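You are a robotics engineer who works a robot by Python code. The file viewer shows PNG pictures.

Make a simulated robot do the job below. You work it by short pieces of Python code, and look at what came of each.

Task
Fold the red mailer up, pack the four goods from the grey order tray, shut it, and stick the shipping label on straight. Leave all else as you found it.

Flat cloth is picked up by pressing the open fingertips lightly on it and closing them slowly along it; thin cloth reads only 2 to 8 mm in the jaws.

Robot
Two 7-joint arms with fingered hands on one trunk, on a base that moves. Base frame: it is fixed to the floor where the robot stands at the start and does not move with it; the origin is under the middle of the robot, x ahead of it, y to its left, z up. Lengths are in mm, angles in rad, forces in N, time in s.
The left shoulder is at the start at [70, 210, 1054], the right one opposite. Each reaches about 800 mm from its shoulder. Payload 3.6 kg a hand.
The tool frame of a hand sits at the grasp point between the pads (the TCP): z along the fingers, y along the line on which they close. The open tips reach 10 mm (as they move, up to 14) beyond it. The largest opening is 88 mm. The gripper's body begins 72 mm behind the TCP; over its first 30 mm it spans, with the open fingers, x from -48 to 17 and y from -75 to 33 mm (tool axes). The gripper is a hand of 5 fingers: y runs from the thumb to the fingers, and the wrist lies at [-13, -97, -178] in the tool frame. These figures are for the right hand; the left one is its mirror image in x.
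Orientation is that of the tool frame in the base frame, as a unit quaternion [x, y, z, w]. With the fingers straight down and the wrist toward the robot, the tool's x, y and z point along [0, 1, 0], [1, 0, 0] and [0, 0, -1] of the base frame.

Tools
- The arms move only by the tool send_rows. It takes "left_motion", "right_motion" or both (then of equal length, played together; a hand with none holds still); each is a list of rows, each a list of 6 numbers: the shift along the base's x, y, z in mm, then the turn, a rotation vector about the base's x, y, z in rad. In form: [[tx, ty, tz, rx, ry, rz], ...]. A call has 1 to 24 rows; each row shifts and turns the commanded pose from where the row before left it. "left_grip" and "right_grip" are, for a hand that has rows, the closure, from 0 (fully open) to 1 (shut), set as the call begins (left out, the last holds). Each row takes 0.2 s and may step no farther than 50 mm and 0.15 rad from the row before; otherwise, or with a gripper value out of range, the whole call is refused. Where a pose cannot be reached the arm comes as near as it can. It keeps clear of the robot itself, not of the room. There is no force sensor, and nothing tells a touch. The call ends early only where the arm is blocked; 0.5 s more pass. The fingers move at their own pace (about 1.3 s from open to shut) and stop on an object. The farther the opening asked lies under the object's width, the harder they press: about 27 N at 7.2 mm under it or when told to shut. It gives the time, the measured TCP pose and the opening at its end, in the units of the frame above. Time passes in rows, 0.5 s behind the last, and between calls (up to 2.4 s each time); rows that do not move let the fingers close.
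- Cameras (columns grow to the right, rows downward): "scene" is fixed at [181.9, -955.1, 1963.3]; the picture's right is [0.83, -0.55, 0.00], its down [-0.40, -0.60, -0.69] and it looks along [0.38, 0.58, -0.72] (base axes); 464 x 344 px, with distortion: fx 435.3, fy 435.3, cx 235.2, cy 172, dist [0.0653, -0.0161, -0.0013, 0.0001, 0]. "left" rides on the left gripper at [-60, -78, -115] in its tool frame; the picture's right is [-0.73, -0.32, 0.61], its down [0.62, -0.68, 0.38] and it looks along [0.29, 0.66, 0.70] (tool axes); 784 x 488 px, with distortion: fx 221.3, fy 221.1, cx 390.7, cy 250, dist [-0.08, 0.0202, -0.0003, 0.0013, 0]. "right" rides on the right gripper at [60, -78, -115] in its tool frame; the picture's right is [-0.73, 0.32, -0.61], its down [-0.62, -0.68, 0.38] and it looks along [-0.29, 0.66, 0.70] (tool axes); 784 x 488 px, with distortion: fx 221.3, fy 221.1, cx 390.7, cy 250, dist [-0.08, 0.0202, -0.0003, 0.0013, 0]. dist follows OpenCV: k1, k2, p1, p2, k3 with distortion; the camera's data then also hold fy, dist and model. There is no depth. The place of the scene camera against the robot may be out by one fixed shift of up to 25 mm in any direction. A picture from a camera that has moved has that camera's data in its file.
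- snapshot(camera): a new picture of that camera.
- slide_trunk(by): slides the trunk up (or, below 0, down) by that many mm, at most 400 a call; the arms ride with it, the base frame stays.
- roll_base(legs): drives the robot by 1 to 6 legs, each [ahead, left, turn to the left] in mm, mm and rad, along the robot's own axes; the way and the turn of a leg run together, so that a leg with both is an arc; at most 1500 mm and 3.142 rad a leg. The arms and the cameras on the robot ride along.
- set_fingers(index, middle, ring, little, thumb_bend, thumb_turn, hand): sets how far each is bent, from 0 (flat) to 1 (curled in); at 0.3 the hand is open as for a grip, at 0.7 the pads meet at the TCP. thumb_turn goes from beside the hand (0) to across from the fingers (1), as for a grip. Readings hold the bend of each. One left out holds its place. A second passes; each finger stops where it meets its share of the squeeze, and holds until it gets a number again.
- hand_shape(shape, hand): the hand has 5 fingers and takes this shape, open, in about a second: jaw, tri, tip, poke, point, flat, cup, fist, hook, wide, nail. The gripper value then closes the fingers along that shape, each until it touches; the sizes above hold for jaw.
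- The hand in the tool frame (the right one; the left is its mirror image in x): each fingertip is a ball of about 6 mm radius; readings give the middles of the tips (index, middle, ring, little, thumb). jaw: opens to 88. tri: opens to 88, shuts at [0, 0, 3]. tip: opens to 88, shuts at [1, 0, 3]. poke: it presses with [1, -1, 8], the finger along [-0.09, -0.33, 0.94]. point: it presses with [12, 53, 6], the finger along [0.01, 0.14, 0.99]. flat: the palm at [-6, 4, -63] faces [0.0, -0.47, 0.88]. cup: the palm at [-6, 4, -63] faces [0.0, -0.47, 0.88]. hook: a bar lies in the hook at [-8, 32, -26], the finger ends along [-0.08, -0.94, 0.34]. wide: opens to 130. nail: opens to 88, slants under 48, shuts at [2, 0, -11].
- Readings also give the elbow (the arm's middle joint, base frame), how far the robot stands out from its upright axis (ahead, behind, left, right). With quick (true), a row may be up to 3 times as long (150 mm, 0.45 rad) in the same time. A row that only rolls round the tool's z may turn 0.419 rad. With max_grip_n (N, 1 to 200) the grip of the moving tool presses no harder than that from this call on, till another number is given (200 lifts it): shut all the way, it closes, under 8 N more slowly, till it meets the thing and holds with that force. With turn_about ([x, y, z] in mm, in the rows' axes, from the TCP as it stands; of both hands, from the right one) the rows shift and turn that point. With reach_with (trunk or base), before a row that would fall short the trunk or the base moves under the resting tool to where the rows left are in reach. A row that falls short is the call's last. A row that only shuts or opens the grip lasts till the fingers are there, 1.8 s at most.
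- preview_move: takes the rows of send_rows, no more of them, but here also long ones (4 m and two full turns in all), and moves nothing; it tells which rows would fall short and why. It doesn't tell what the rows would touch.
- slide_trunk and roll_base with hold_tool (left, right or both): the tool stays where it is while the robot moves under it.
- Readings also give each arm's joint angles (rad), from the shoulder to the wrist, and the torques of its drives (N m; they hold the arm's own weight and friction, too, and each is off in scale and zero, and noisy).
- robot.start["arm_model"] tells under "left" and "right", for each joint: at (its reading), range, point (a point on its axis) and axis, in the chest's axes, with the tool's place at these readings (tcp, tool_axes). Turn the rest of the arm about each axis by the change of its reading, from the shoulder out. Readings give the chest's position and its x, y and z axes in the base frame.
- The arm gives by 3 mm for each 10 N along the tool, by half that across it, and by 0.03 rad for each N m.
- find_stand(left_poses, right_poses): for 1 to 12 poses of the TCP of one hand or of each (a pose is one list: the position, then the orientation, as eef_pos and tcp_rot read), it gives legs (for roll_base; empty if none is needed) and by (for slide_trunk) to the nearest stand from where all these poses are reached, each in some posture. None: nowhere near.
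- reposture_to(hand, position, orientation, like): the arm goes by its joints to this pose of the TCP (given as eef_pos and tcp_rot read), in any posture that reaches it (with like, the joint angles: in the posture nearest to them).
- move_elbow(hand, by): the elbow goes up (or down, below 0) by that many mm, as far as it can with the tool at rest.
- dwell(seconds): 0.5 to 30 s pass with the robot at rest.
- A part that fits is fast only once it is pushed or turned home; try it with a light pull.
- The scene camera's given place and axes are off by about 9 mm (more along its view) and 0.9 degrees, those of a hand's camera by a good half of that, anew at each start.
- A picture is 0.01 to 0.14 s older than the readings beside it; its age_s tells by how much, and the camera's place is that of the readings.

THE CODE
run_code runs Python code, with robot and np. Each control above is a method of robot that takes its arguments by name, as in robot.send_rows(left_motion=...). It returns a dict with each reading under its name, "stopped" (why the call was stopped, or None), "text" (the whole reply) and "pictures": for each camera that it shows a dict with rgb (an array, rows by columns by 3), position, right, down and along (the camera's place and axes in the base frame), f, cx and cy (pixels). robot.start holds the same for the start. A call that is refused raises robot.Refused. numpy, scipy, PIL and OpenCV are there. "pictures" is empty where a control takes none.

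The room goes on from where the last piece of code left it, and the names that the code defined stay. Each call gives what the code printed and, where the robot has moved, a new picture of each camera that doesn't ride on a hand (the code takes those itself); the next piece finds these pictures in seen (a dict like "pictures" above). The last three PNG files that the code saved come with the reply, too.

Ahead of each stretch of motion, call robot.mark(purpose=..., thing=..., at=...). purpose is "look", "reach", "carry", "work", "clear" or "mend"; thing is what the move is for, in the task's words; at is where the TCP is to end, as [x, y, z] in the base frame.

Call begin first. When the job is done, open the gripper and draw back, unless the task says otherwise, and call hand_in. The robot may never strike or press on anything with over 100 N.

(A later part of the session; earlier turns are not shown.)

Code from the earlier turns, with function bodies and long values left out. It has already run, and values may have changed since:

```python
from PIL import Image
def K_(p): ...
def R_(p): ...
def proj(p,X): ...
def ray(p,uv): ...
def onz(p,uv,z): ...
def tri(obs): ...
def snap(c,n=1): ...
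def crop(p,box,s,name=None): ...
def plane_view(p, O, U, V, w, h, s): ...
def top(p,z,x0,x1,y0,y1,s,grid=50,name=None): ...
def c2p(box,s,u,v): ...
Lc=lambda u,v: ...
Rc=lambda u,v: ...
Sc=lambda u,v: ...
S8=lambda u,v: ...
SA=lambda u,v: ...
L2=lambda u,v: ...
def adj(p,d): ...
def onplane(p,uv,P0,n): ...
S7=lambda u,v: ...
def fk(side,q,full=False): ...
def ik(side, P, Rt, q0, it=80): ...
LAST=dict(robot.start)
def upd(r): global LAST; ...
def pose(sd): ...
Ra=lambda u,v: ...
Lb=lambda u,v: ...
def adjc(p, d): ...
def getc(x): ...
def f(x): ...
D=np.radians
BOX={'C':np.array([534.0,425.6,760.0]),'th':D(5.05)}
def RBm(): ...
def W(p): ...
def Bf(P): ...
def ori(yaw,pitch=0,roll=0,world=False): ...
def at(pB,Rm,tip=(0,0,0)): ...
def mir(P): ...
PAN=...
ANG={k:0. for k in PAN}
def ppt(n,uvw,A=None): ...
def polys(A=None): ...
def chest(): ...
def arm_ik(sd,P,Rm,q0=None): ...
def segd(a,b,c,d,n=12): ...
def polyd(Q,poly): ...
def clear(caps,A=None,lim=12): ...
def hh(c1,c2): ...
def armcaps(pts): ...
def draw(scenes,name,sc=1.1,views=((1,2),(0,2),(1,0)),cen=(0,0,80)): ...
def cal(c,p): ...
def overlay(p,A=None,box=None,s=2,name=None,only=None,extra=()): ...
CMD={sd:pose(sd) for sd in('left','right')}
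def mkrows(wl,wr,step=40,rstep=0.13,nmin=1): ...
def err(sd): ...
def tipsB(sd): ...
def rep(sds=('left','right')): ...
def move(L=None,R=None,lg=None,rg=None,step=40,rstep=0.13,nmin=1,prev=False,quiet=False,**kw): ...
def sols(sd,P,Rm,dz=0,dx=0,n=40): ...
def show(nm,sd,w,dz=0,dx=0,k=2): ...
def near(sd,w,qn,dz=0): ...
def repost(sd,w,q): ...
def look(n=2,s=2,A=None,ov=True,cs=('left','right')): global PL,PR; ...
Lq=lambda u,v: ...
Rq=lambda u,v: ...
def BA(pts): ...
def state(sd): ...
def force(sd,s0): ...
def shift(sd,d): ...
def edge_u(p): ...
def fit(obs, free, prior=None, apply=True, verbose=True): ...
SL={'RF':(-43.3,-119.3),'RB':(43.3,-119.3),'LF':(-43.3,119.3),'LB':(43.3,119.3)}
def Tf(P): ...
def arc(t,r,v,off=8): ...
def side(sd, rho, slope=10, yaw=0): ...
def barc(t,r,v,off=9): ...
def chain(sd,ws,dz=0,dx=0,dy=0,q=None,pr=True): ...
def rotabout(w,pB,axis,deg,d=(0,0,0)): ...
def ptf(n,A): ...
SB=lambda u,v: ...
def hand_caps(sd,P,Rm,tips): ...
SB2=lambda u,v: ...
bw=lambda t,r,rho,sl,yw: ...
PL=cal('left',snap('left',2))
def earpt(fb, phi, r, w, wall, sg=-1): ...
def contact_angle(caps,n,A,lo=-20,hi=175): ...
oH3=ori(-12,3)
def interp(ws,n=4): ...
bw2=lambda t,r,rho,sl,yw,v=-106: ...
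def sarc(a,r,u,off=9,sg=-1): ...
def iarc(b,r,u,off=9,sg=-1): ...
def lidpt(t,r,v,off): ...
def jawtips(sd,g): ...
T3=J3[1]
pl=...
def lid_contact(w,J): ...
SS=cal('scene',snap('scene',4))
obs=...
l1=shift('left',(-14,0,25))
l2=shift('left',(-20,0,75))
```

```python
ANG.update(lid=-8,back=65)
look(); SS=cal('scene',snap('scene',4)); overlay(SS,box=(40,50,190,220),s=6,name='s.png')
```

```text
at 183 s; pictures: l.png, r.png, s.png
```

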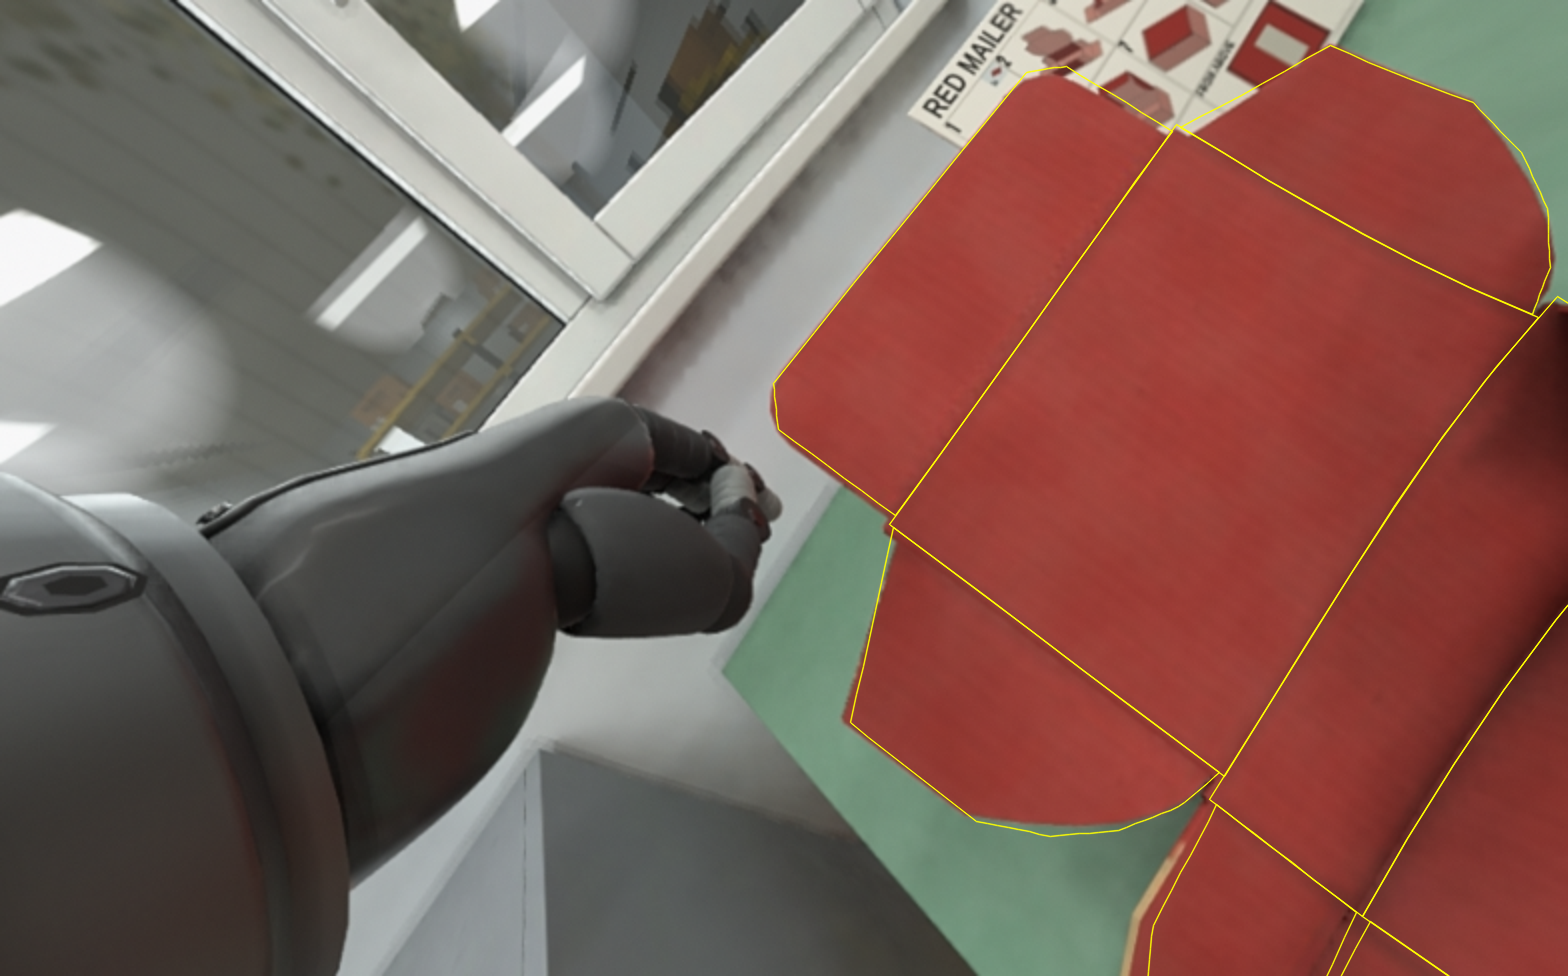

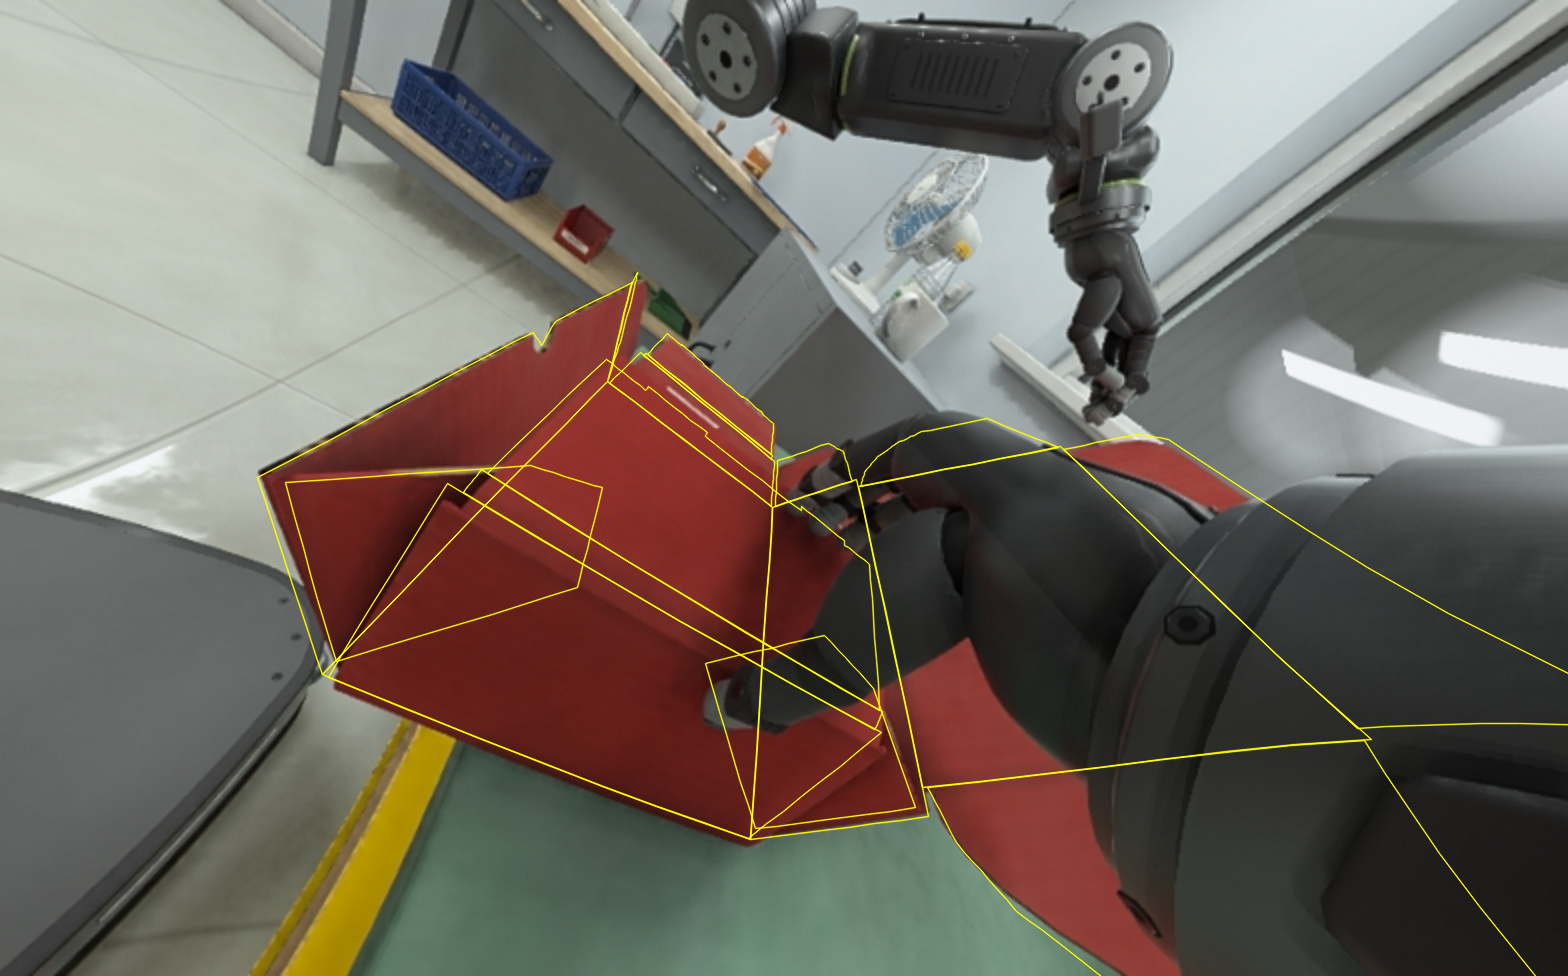

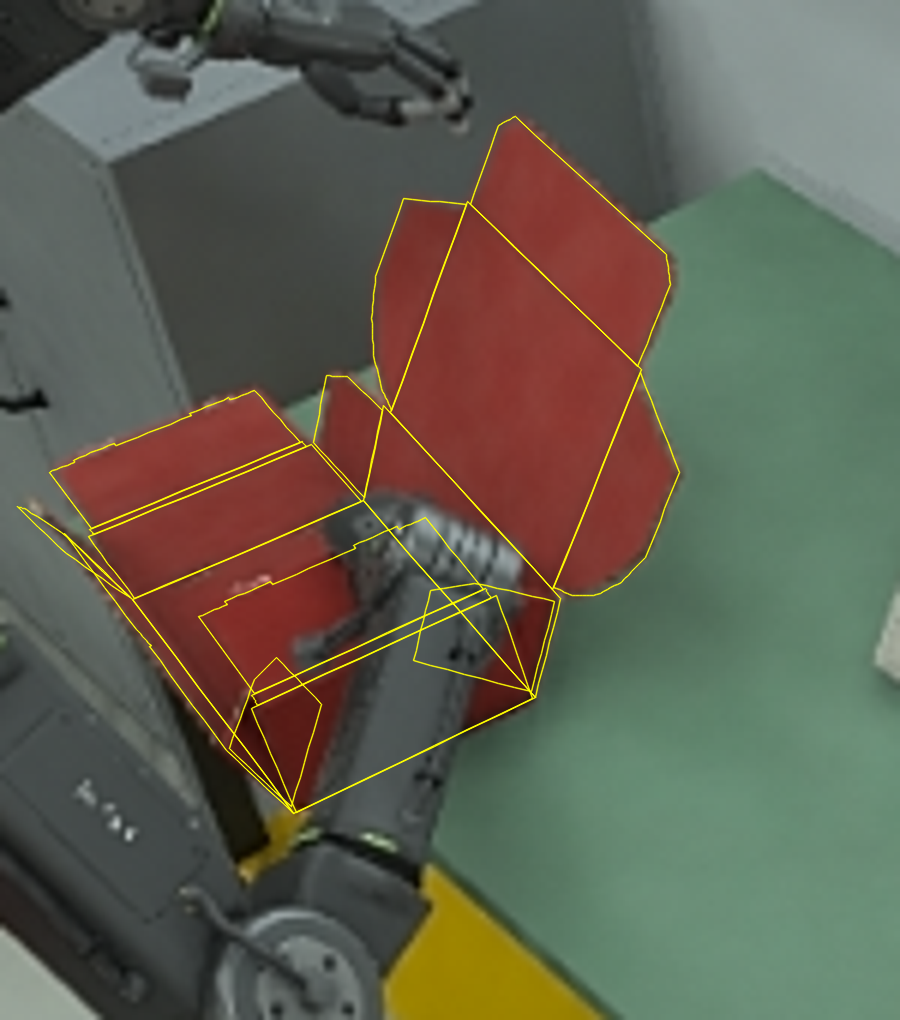

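```python
o1=ori(-20,17)
h0=at((226,152,236),o1,T3); h1=at((222,152,168),o1,T3)
robot.mark(purpose='reach',thing='red mailer lid',at=h1[0].round().tolist())
move(L=[h0],lg=0.3,nmin=5,quiet=True)
print(LAST['left_bend'],LAST['left_opening'])
if LAST['left_opening']>50 and LAST['left_bend'][4]<0.55:
    move(L=[h1],step=20)
print(tipsB('left'))
look(cs=('left',))
```

```text
[0.42, 0.42, 0.42, 0.43, 0.41, 0.99] 62.2
left B [186.  154.4 162. ] err [ 1.4 -1.7  0.3] [ 0.   0.3 -0.2] open 62.2 q [0.48, 0.59, -0.496, 1.84, 0.66, -1.009, 0.136]
[[217.7 137.7 169.4]
 [223.2 150.4 169.2]
 [227.6 163.7 172.9]
 [229.5 176.7 184. ]
 [153.4 166.3 148.7]]
at 186 s; pictures: scene, l.png
```

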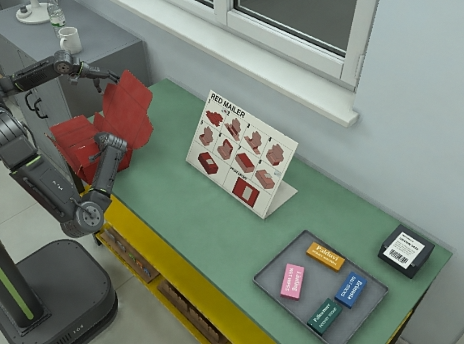

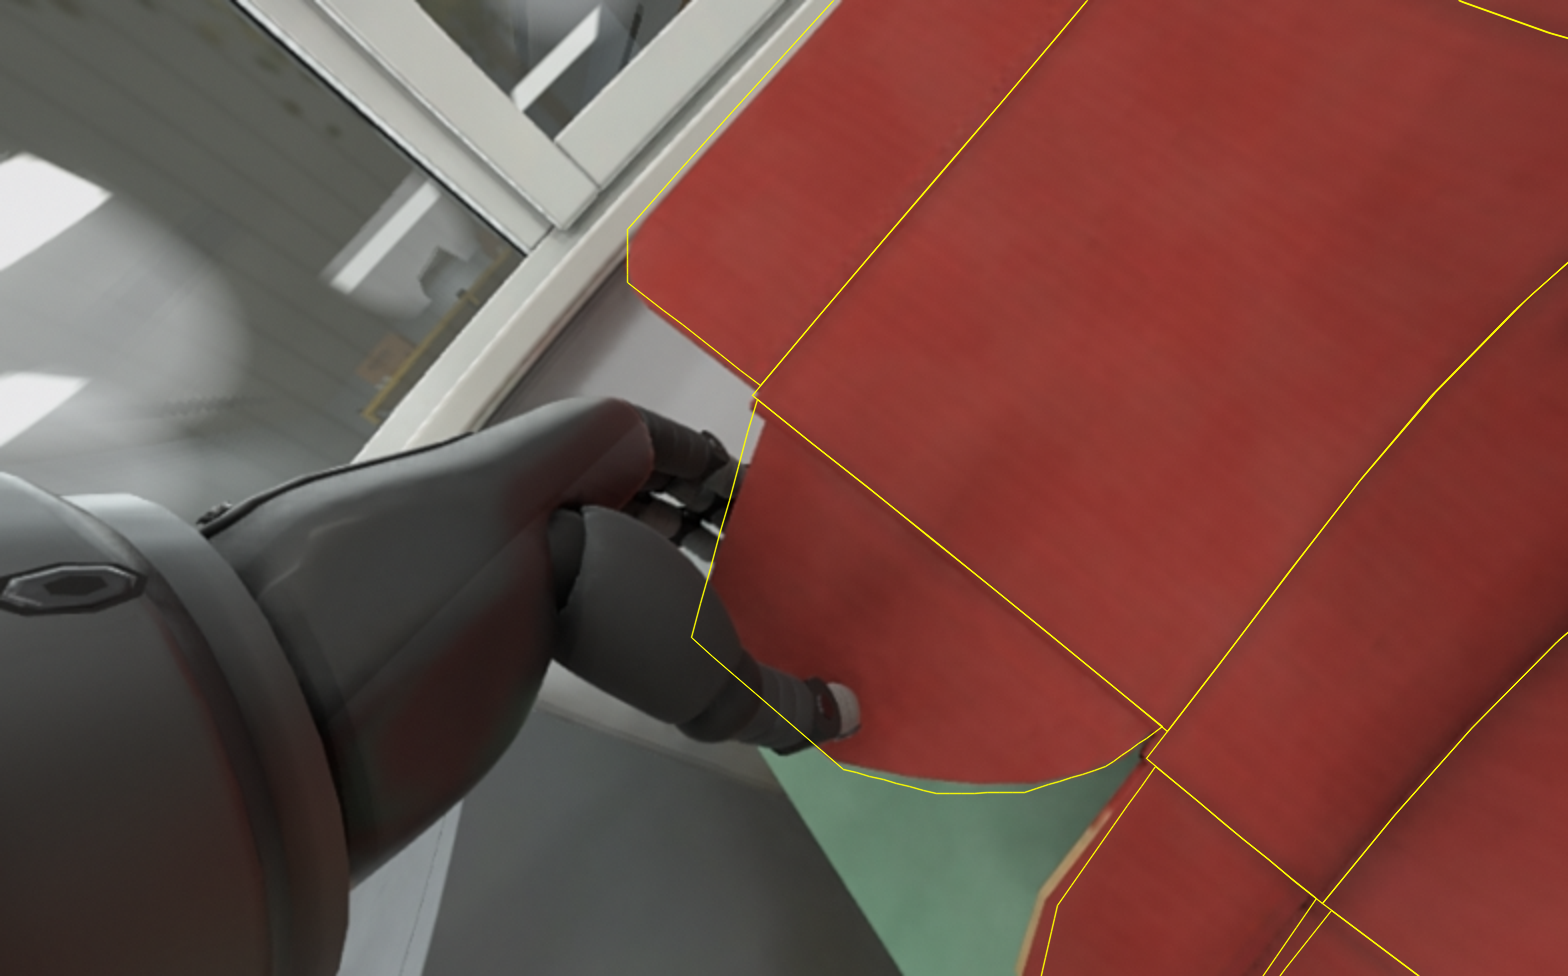

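```python
pp=[at((190,152,174),o1,T3),at((160,152,188),o1,T3),at((128,152,196),o1,T3)]
robot.mark(purpose='work',thing='red mailer back wall',at=pp[-1][0].round().tolist())
move(L=pp,step=14)
look(A=dict(ANG,back=78,lid=2)); print(tipsB('left'))
```

```text
left B [ 91.1 157.1 189.4] err [ 0.5  1.1 -0.3] [-0.1  0.2  0.2] open 63.0 q [0.244, 0.764, -0.37, 2.239, 0.639, -1.1, 0.304]
[[122.9 140.  195.4]
 [128.3 153.4 196.7]
 [132.6 166.7 200.4]
 [134.4 179.7 211.5]
 [ 58.5 168.8 176. ]]
at 188 s; pictures: scene, l.png, r.png
```

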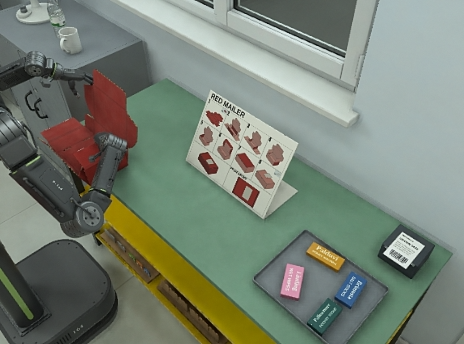

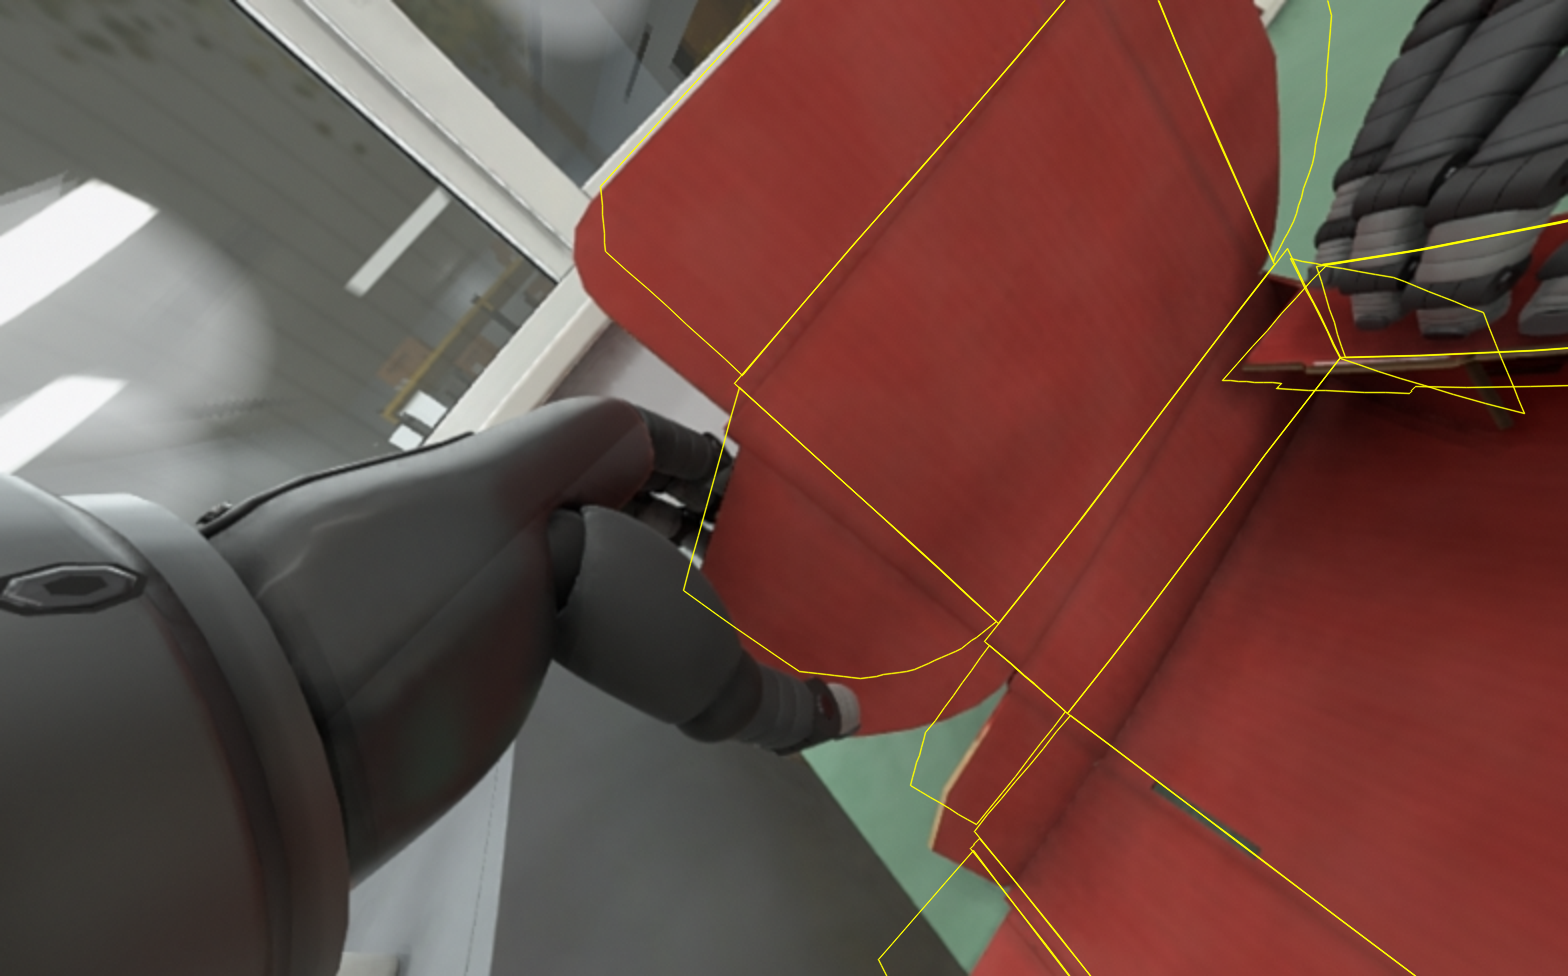

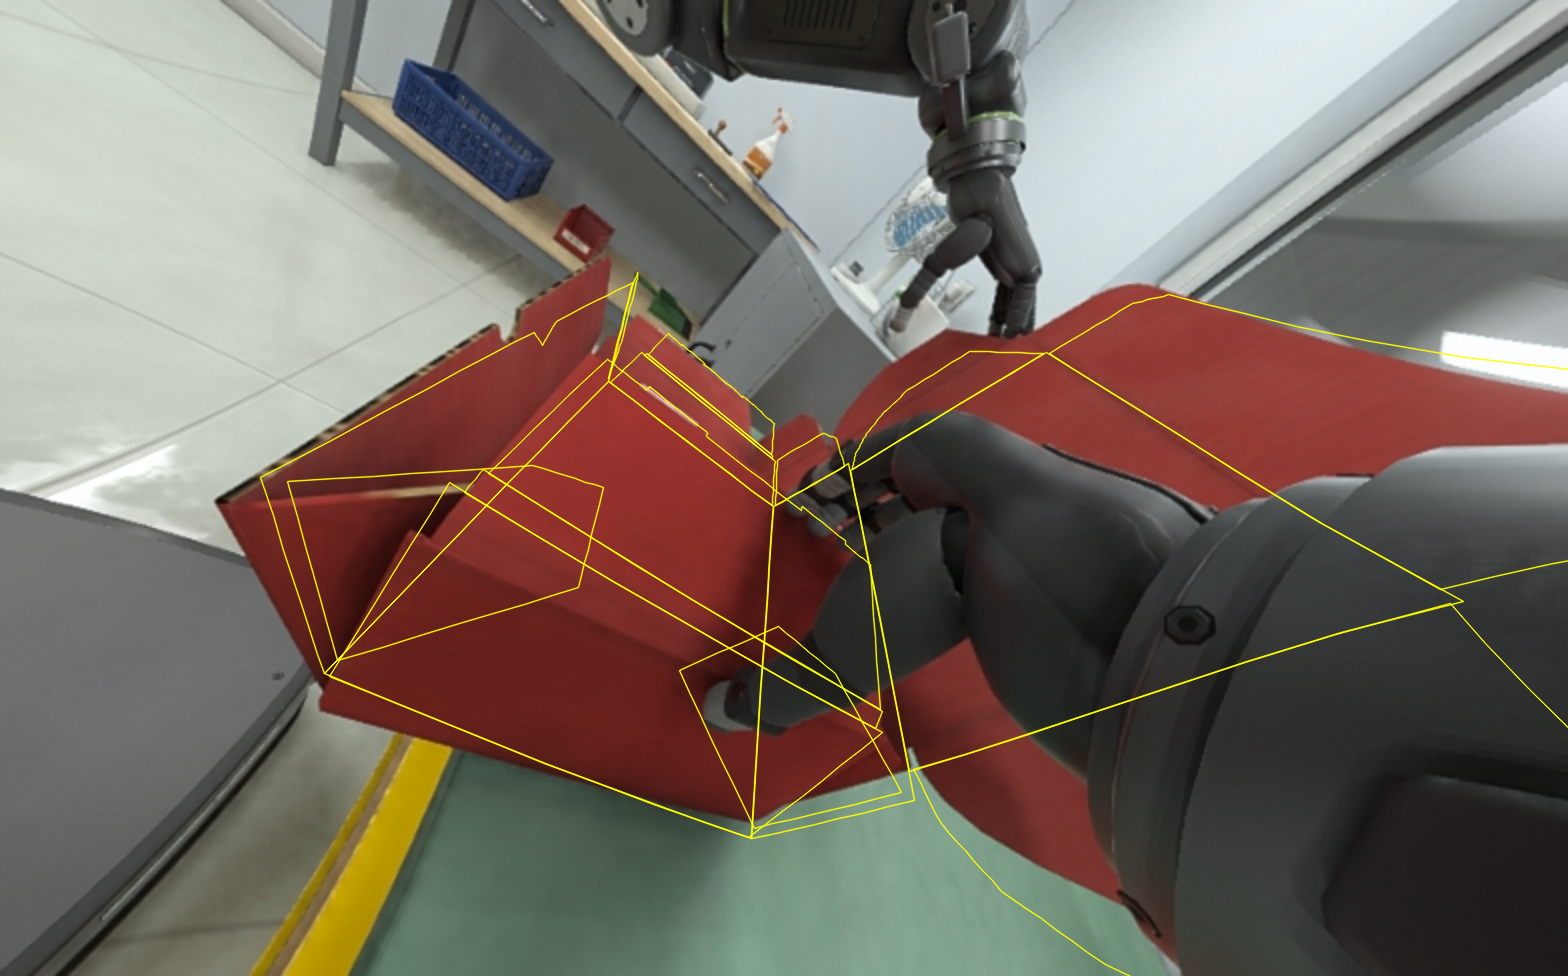

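```python
BOX['th']+=D(6); ANG.update(back=72,lid=2)
obs=[(PL,L2(724,428),'lid',(321,114)),(PL,L2(1010,678),'lid',(161,114)),(PL,L2(1206,820),'base',SL['LB']),(PL,L2(1003,888),'outL',(82,204)),(PL,L2(933,848),'eBL',(141,200,0)),(PL,L2(1262,272),'lid',(161,-114)),
(PR,L2(216,502),'front',(-159,-124.5,-3)),(PR,L2(502,341),'front',(-150,0)),(PR,L2(319,710),'outR',(-82,-124.5,-3)),(PR,L2(748,820),'outR',(82,-124.5,-3)),(PR,L2(411,531),'outR',(-82,-204,-3)),(PR,L2(945,329),'duL',(288,183)),(PR,L2(632,316),'inL',(-76.5,287))]
fit(obs,['x','y','th','back','lid','outR','front','eBL'])
obs2=[(PL,L2(1243,368),'inR',(76.5,-287,-3)),(PL,L2(1308,366),'inR',(58,-290,-3)),(PR,L2(645,387),'inR',(-58,-290,-3)),(PL,L2(1505,428),'eBR',(87,-200,-1.5))]
fit(obs2,['inR','eBR'])
overlay(PL,name='l.png'); overlay(PR,name='r.png')
for n,q in [('base',(-83.5,-124.5)),('base',(-83.5,124.5)),('base',(83.5,-124.5)),('base',(83.5,124.5))]: print(n,q,Tf(W(ppt(n,q)))[0].round())
print(tipsB('right'),tipsB('left'))
for n in('eBR','eFR','outR','inR'): print(n,ppt(n,PAN[n][3]).round()[:5].tolist())
```

```text
{'x': 381.7, 'y': 421.2, 'th': 10.3, 'back': 80.1, 'lid': -3.5, 'outR': 96.4, 'front': 71.4, 'eBL': -3.3} res [2.3 7.8 2.8 7.5 1.7 3.8 1.4 6.4 1.4 3.6 0.3 1.2 3.6]
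{'inR': 41.3, 'eBR': 130.5} res [1.7 2.7 6.9 3. ]
base (-83.5, -124.5) [ -40. -360.]
base (-83.5, 124.5) [ -32. -111.]
base (83.5, -124.5) [ 126. -365.]
base (83.5, 124.5) [ 134. -116.]
[[  20.2  -46.6  101.7]
 [  34.4  -49.1  101.1]
 [  48.7  -51.7  105.8]
 [  60.8  -58.5  118. ]
 [   9.4 -123.6   74.1]] [[145.1 124.3 195.4]
 [151.8 137.1 196.7]
 [157.5 149.9 200.4]
 [160.6 162.7 211.5]
 [ 83.9 159.3 176. ]]
eBR [[82.0, -121.0, 3.0], [26.0, -72.0, 14.0], [35.0, -72.0, 67.0], [56.0, -88.0, 76.0], [94.0, -121.0, 72.0]]
eFR [[-83.0, -121.0, 3.0], [-33.0, -67.0, 21.0], [-50.0, -67.0, 72.0], [-71.0, -85.0, 79.0], [-105.0, -121.0, 69.0]]
outR [[-82.0, -124.0, 0.0], [82.0, -124.0, 0.0], [82.0, -116.0, 79.0], [-82.0, -116.0, 79.0]]
inR [[-76.0, -111.0, 84.0], [76.0, -111.0, 84.0], [76.0, -36.0, 94.0], [58.0, -36.0, 94.0], [58.0, -33.0, 94.0]]
at 188 s; pictures: l.png, r.png
```

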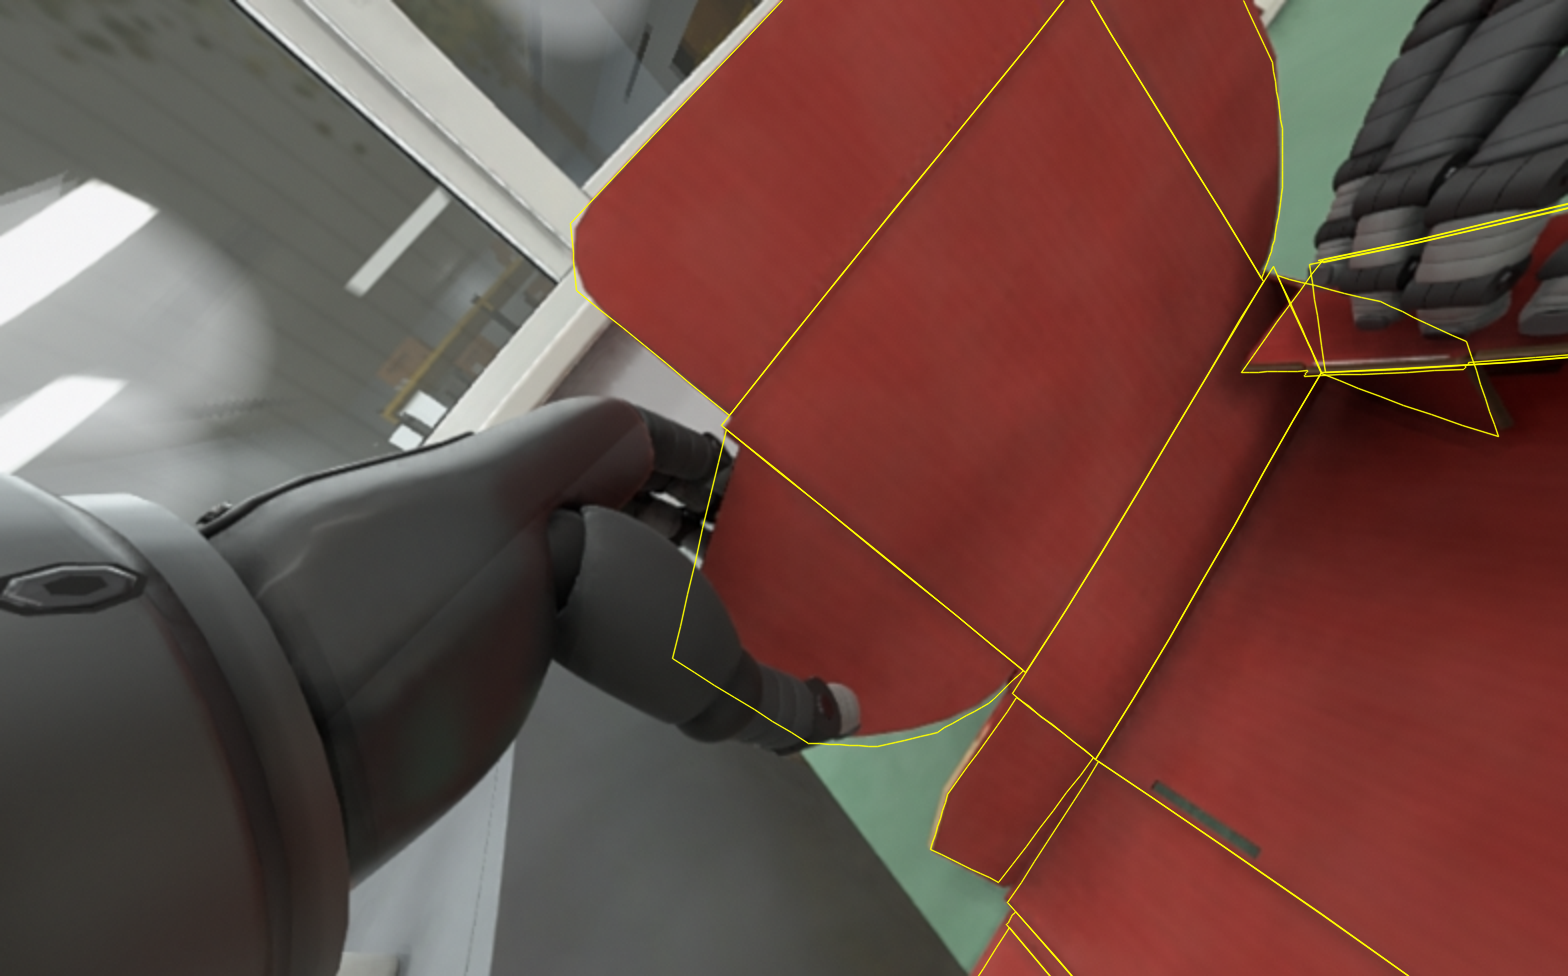

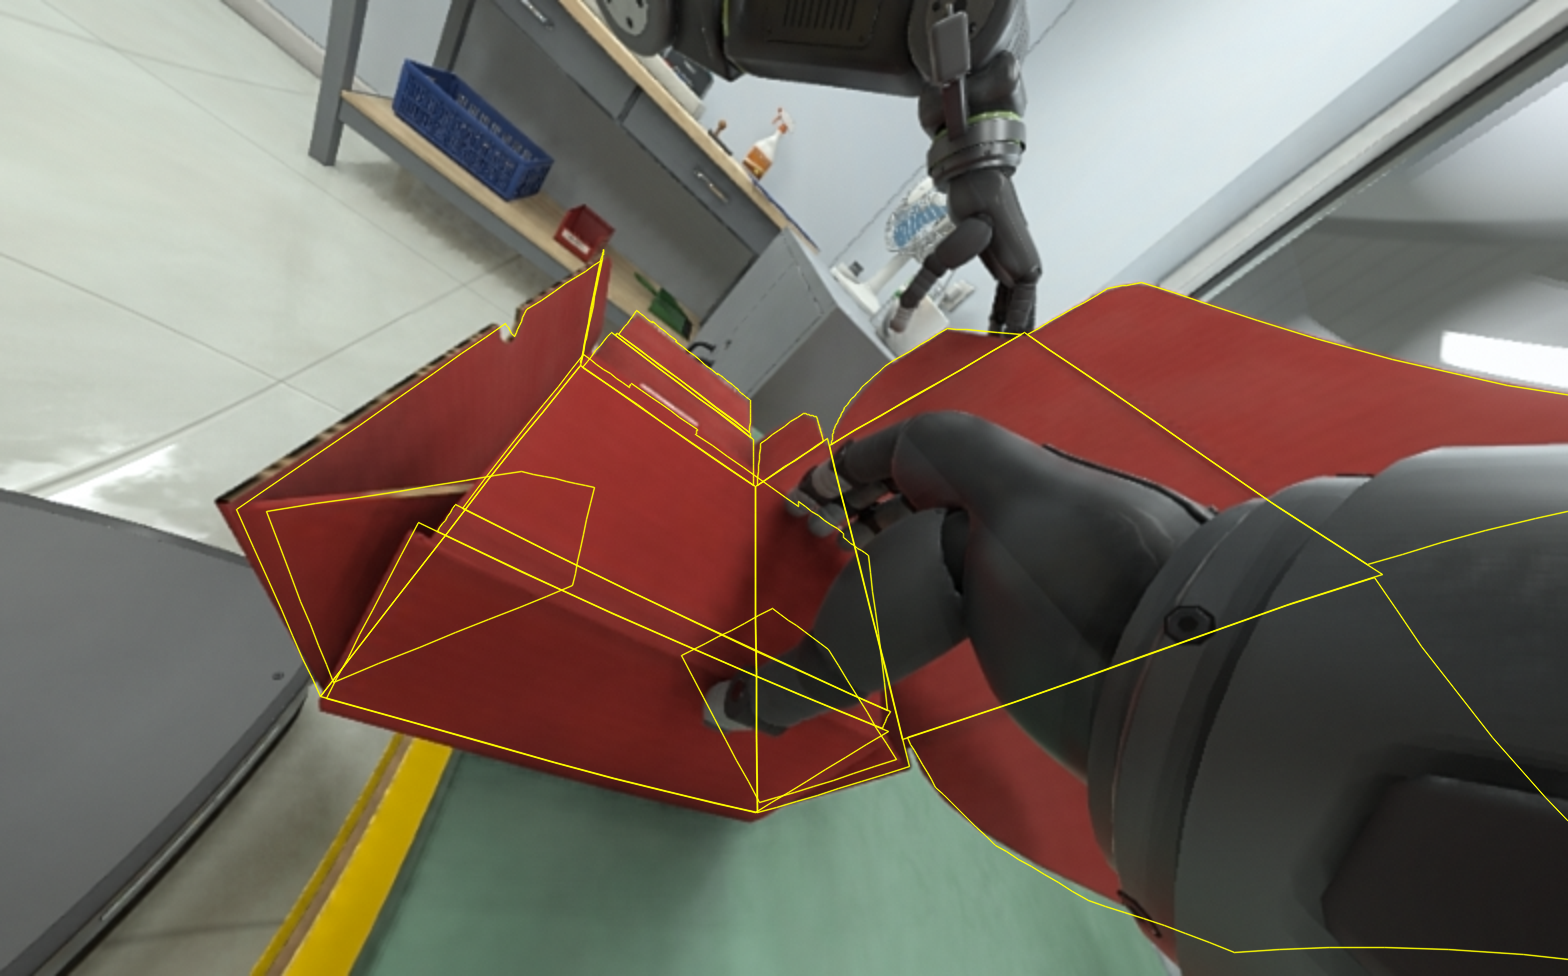

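```python
TM2=np.array([-9,40.5,3.5])
print(Bf(CMD['right'][0]+CMD['right'][1]@TM2))
w1=at((33,-58,96),ori(82,18),TM2); w2=at((31,-64,86),ori(85,15),TM2)
robot.mark(purpose='work',thing='red mailer right inner wall',at=w2[0].round().tolist())
s0=state('right')
move(R=[w1,w2],step=7,rstep=0.06)
print(force('right',s0))
A=dict(ANG,outR=91,spR=50,inR=45,eBR=100,eFR=100)
look(A=A); print(tipsB('right'))
```

```text
[ 32.678 -48.719 100.47 ]
right B [  20.2 -102.1   82.7] err [1.7 1.  3.8] [ 1.  -0.3  0. ] open 72.1 q [0.195, 0.693, -0.559, 1.988, 1.374, -1.068, -0.892]
(array([1.3, 5. , 7.5]), array([  2.2, -16.9,  -8.8]))
[[  19.2  -60.4   91. ]
 [  33.8  -56.3   93.4]
 [  47.2  -63.6   94.5]
 [  59.9  -68.1  107. ]
 [  16.6 -141.6   68.5]]
at 190 s; pictures: scene, l.png, r.png
```

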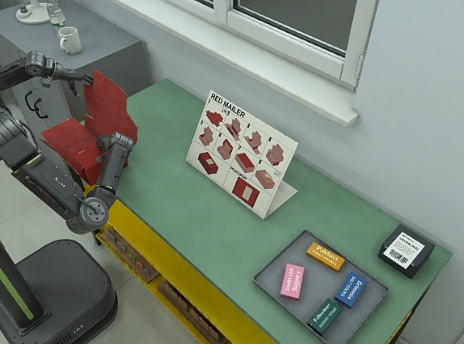

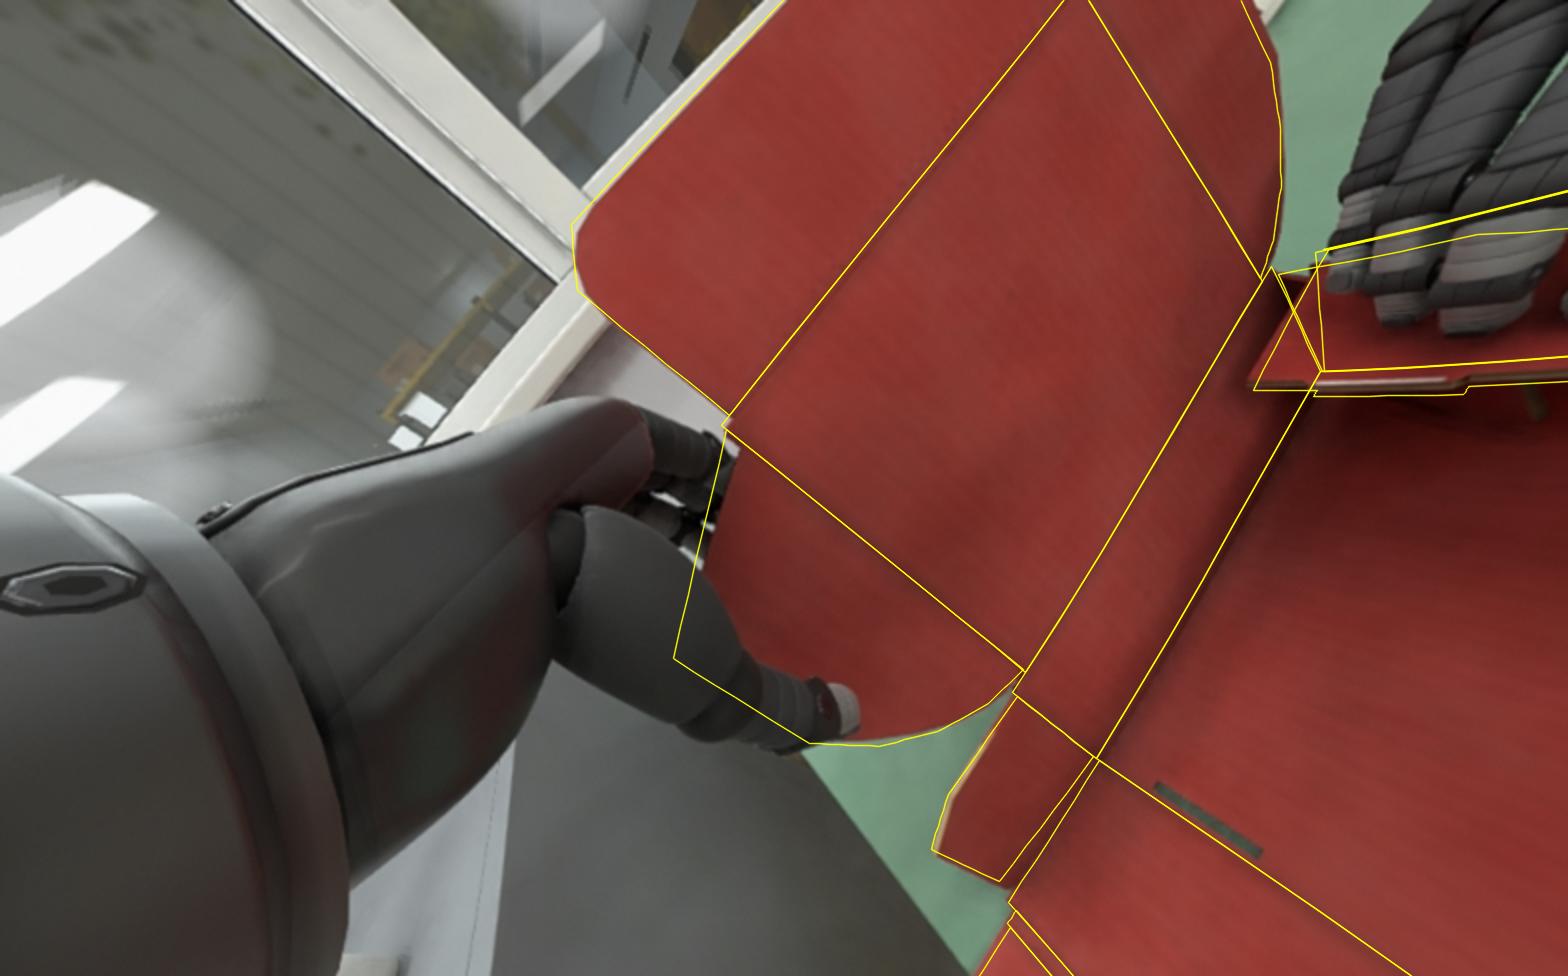

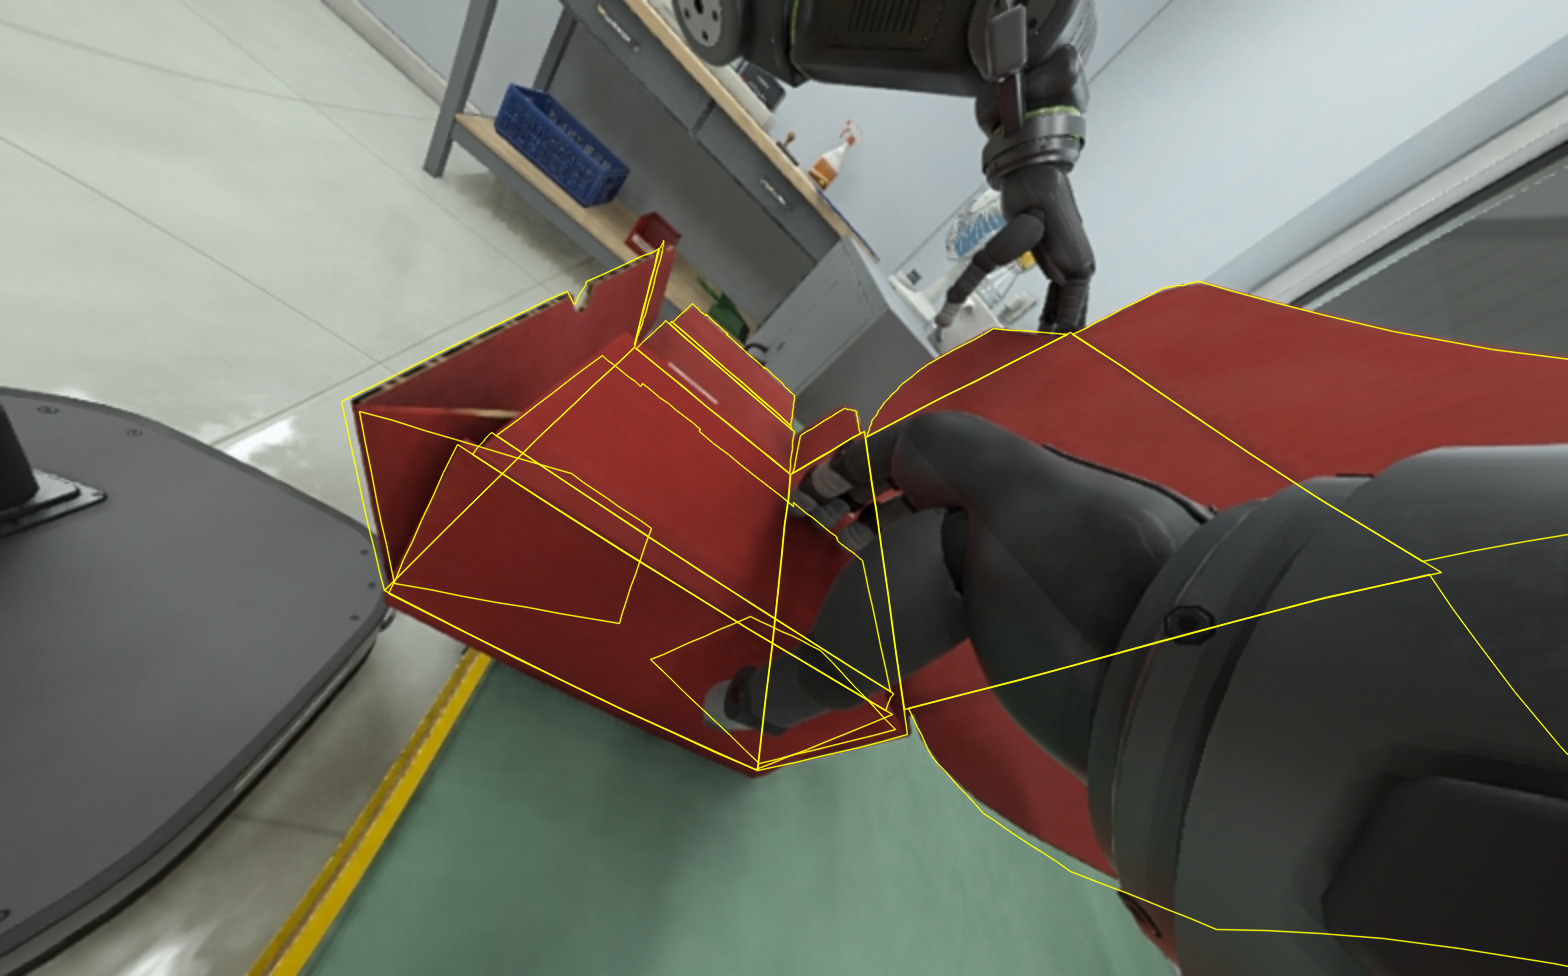

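```python
ANG.update(spR=45,inR=42,outR=96,eBR=125)
obs=[(PL,L2(1247,383),'inR',(76.5,-287,-3)),(PL,L2(1312,381),'inR',(58,-290,-3)),(PL,L2(1450,378),'inR',(28,-290,-3)),(PR,L2(668,364),'inR',(-58,-290,-3)),(PR,L2(717,404),'inR',(-28,-290,-3)),(PR,L2(626,333),'inR',(-76.5,-287,-3)),(PL,L2(1538,420),'eBR',(87,-200,-1.5)),(PR,L2(462,448),'outR',(-82,-204,-3)),(PR,L2(350,401),'front',(-159,-124.5,-3))]
fit(obs,['outR','inR','eBR','front'])
overlay(PR,box=(160,130,400,330),s=6,name='r.png',only=['outR','spR','inR','eFR','front'])
crop(PR,(160,130,400,330),6,'r2.png')
im=np.array(crop(PL,(590,90,784,260),7)).astype(float); Image.fromarray(np.clip((im/255)**0.6*255,0,255).astype(np.uint8)).save('l.png')
for n in('eBR','eFR','outR','inR'): print(n,ppt(n,PAN[n][3]).round()[:5].tolist())
```

```text
{'outR': 93.9, 'inR': 40.8, 'eBR': 125.5, 'front': 75.2} res [2.4 3.1 5.9 4.2 1.4 3.2 0.5 3.5 1.7]
eBR [[82.0, -121.0, 3.0], [22.0, -78.0, 14.0], [31.0, -78.0, 67.0], [53.0, -92.0, 77.0], [94.0, -121.0, 72.0]]
eFR [[-83.0, -121.0, 3.0], [-32.0, -67.0, 17.0], [-46.0, -67.0, 70.0], [-66.0, -85.0, 78.0], [-101.0, -121.0, 70.0]]
outR [[-82.0, -124.0, 0.0], [82.0, -124.0, 0.0], [82.0, -119.0, 79.0], [-82.0, -119.0, 79.0]]
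inR [[-76.0, -114.0, 84.0], [76.0, -114.0, 84.0], [76.0, -38.0, 84.0], [58.0, -38.0, 84.0], [58.0, -35.0, 84.0]]
at 190 s; pictures: r.png, r2.png, l.png
```

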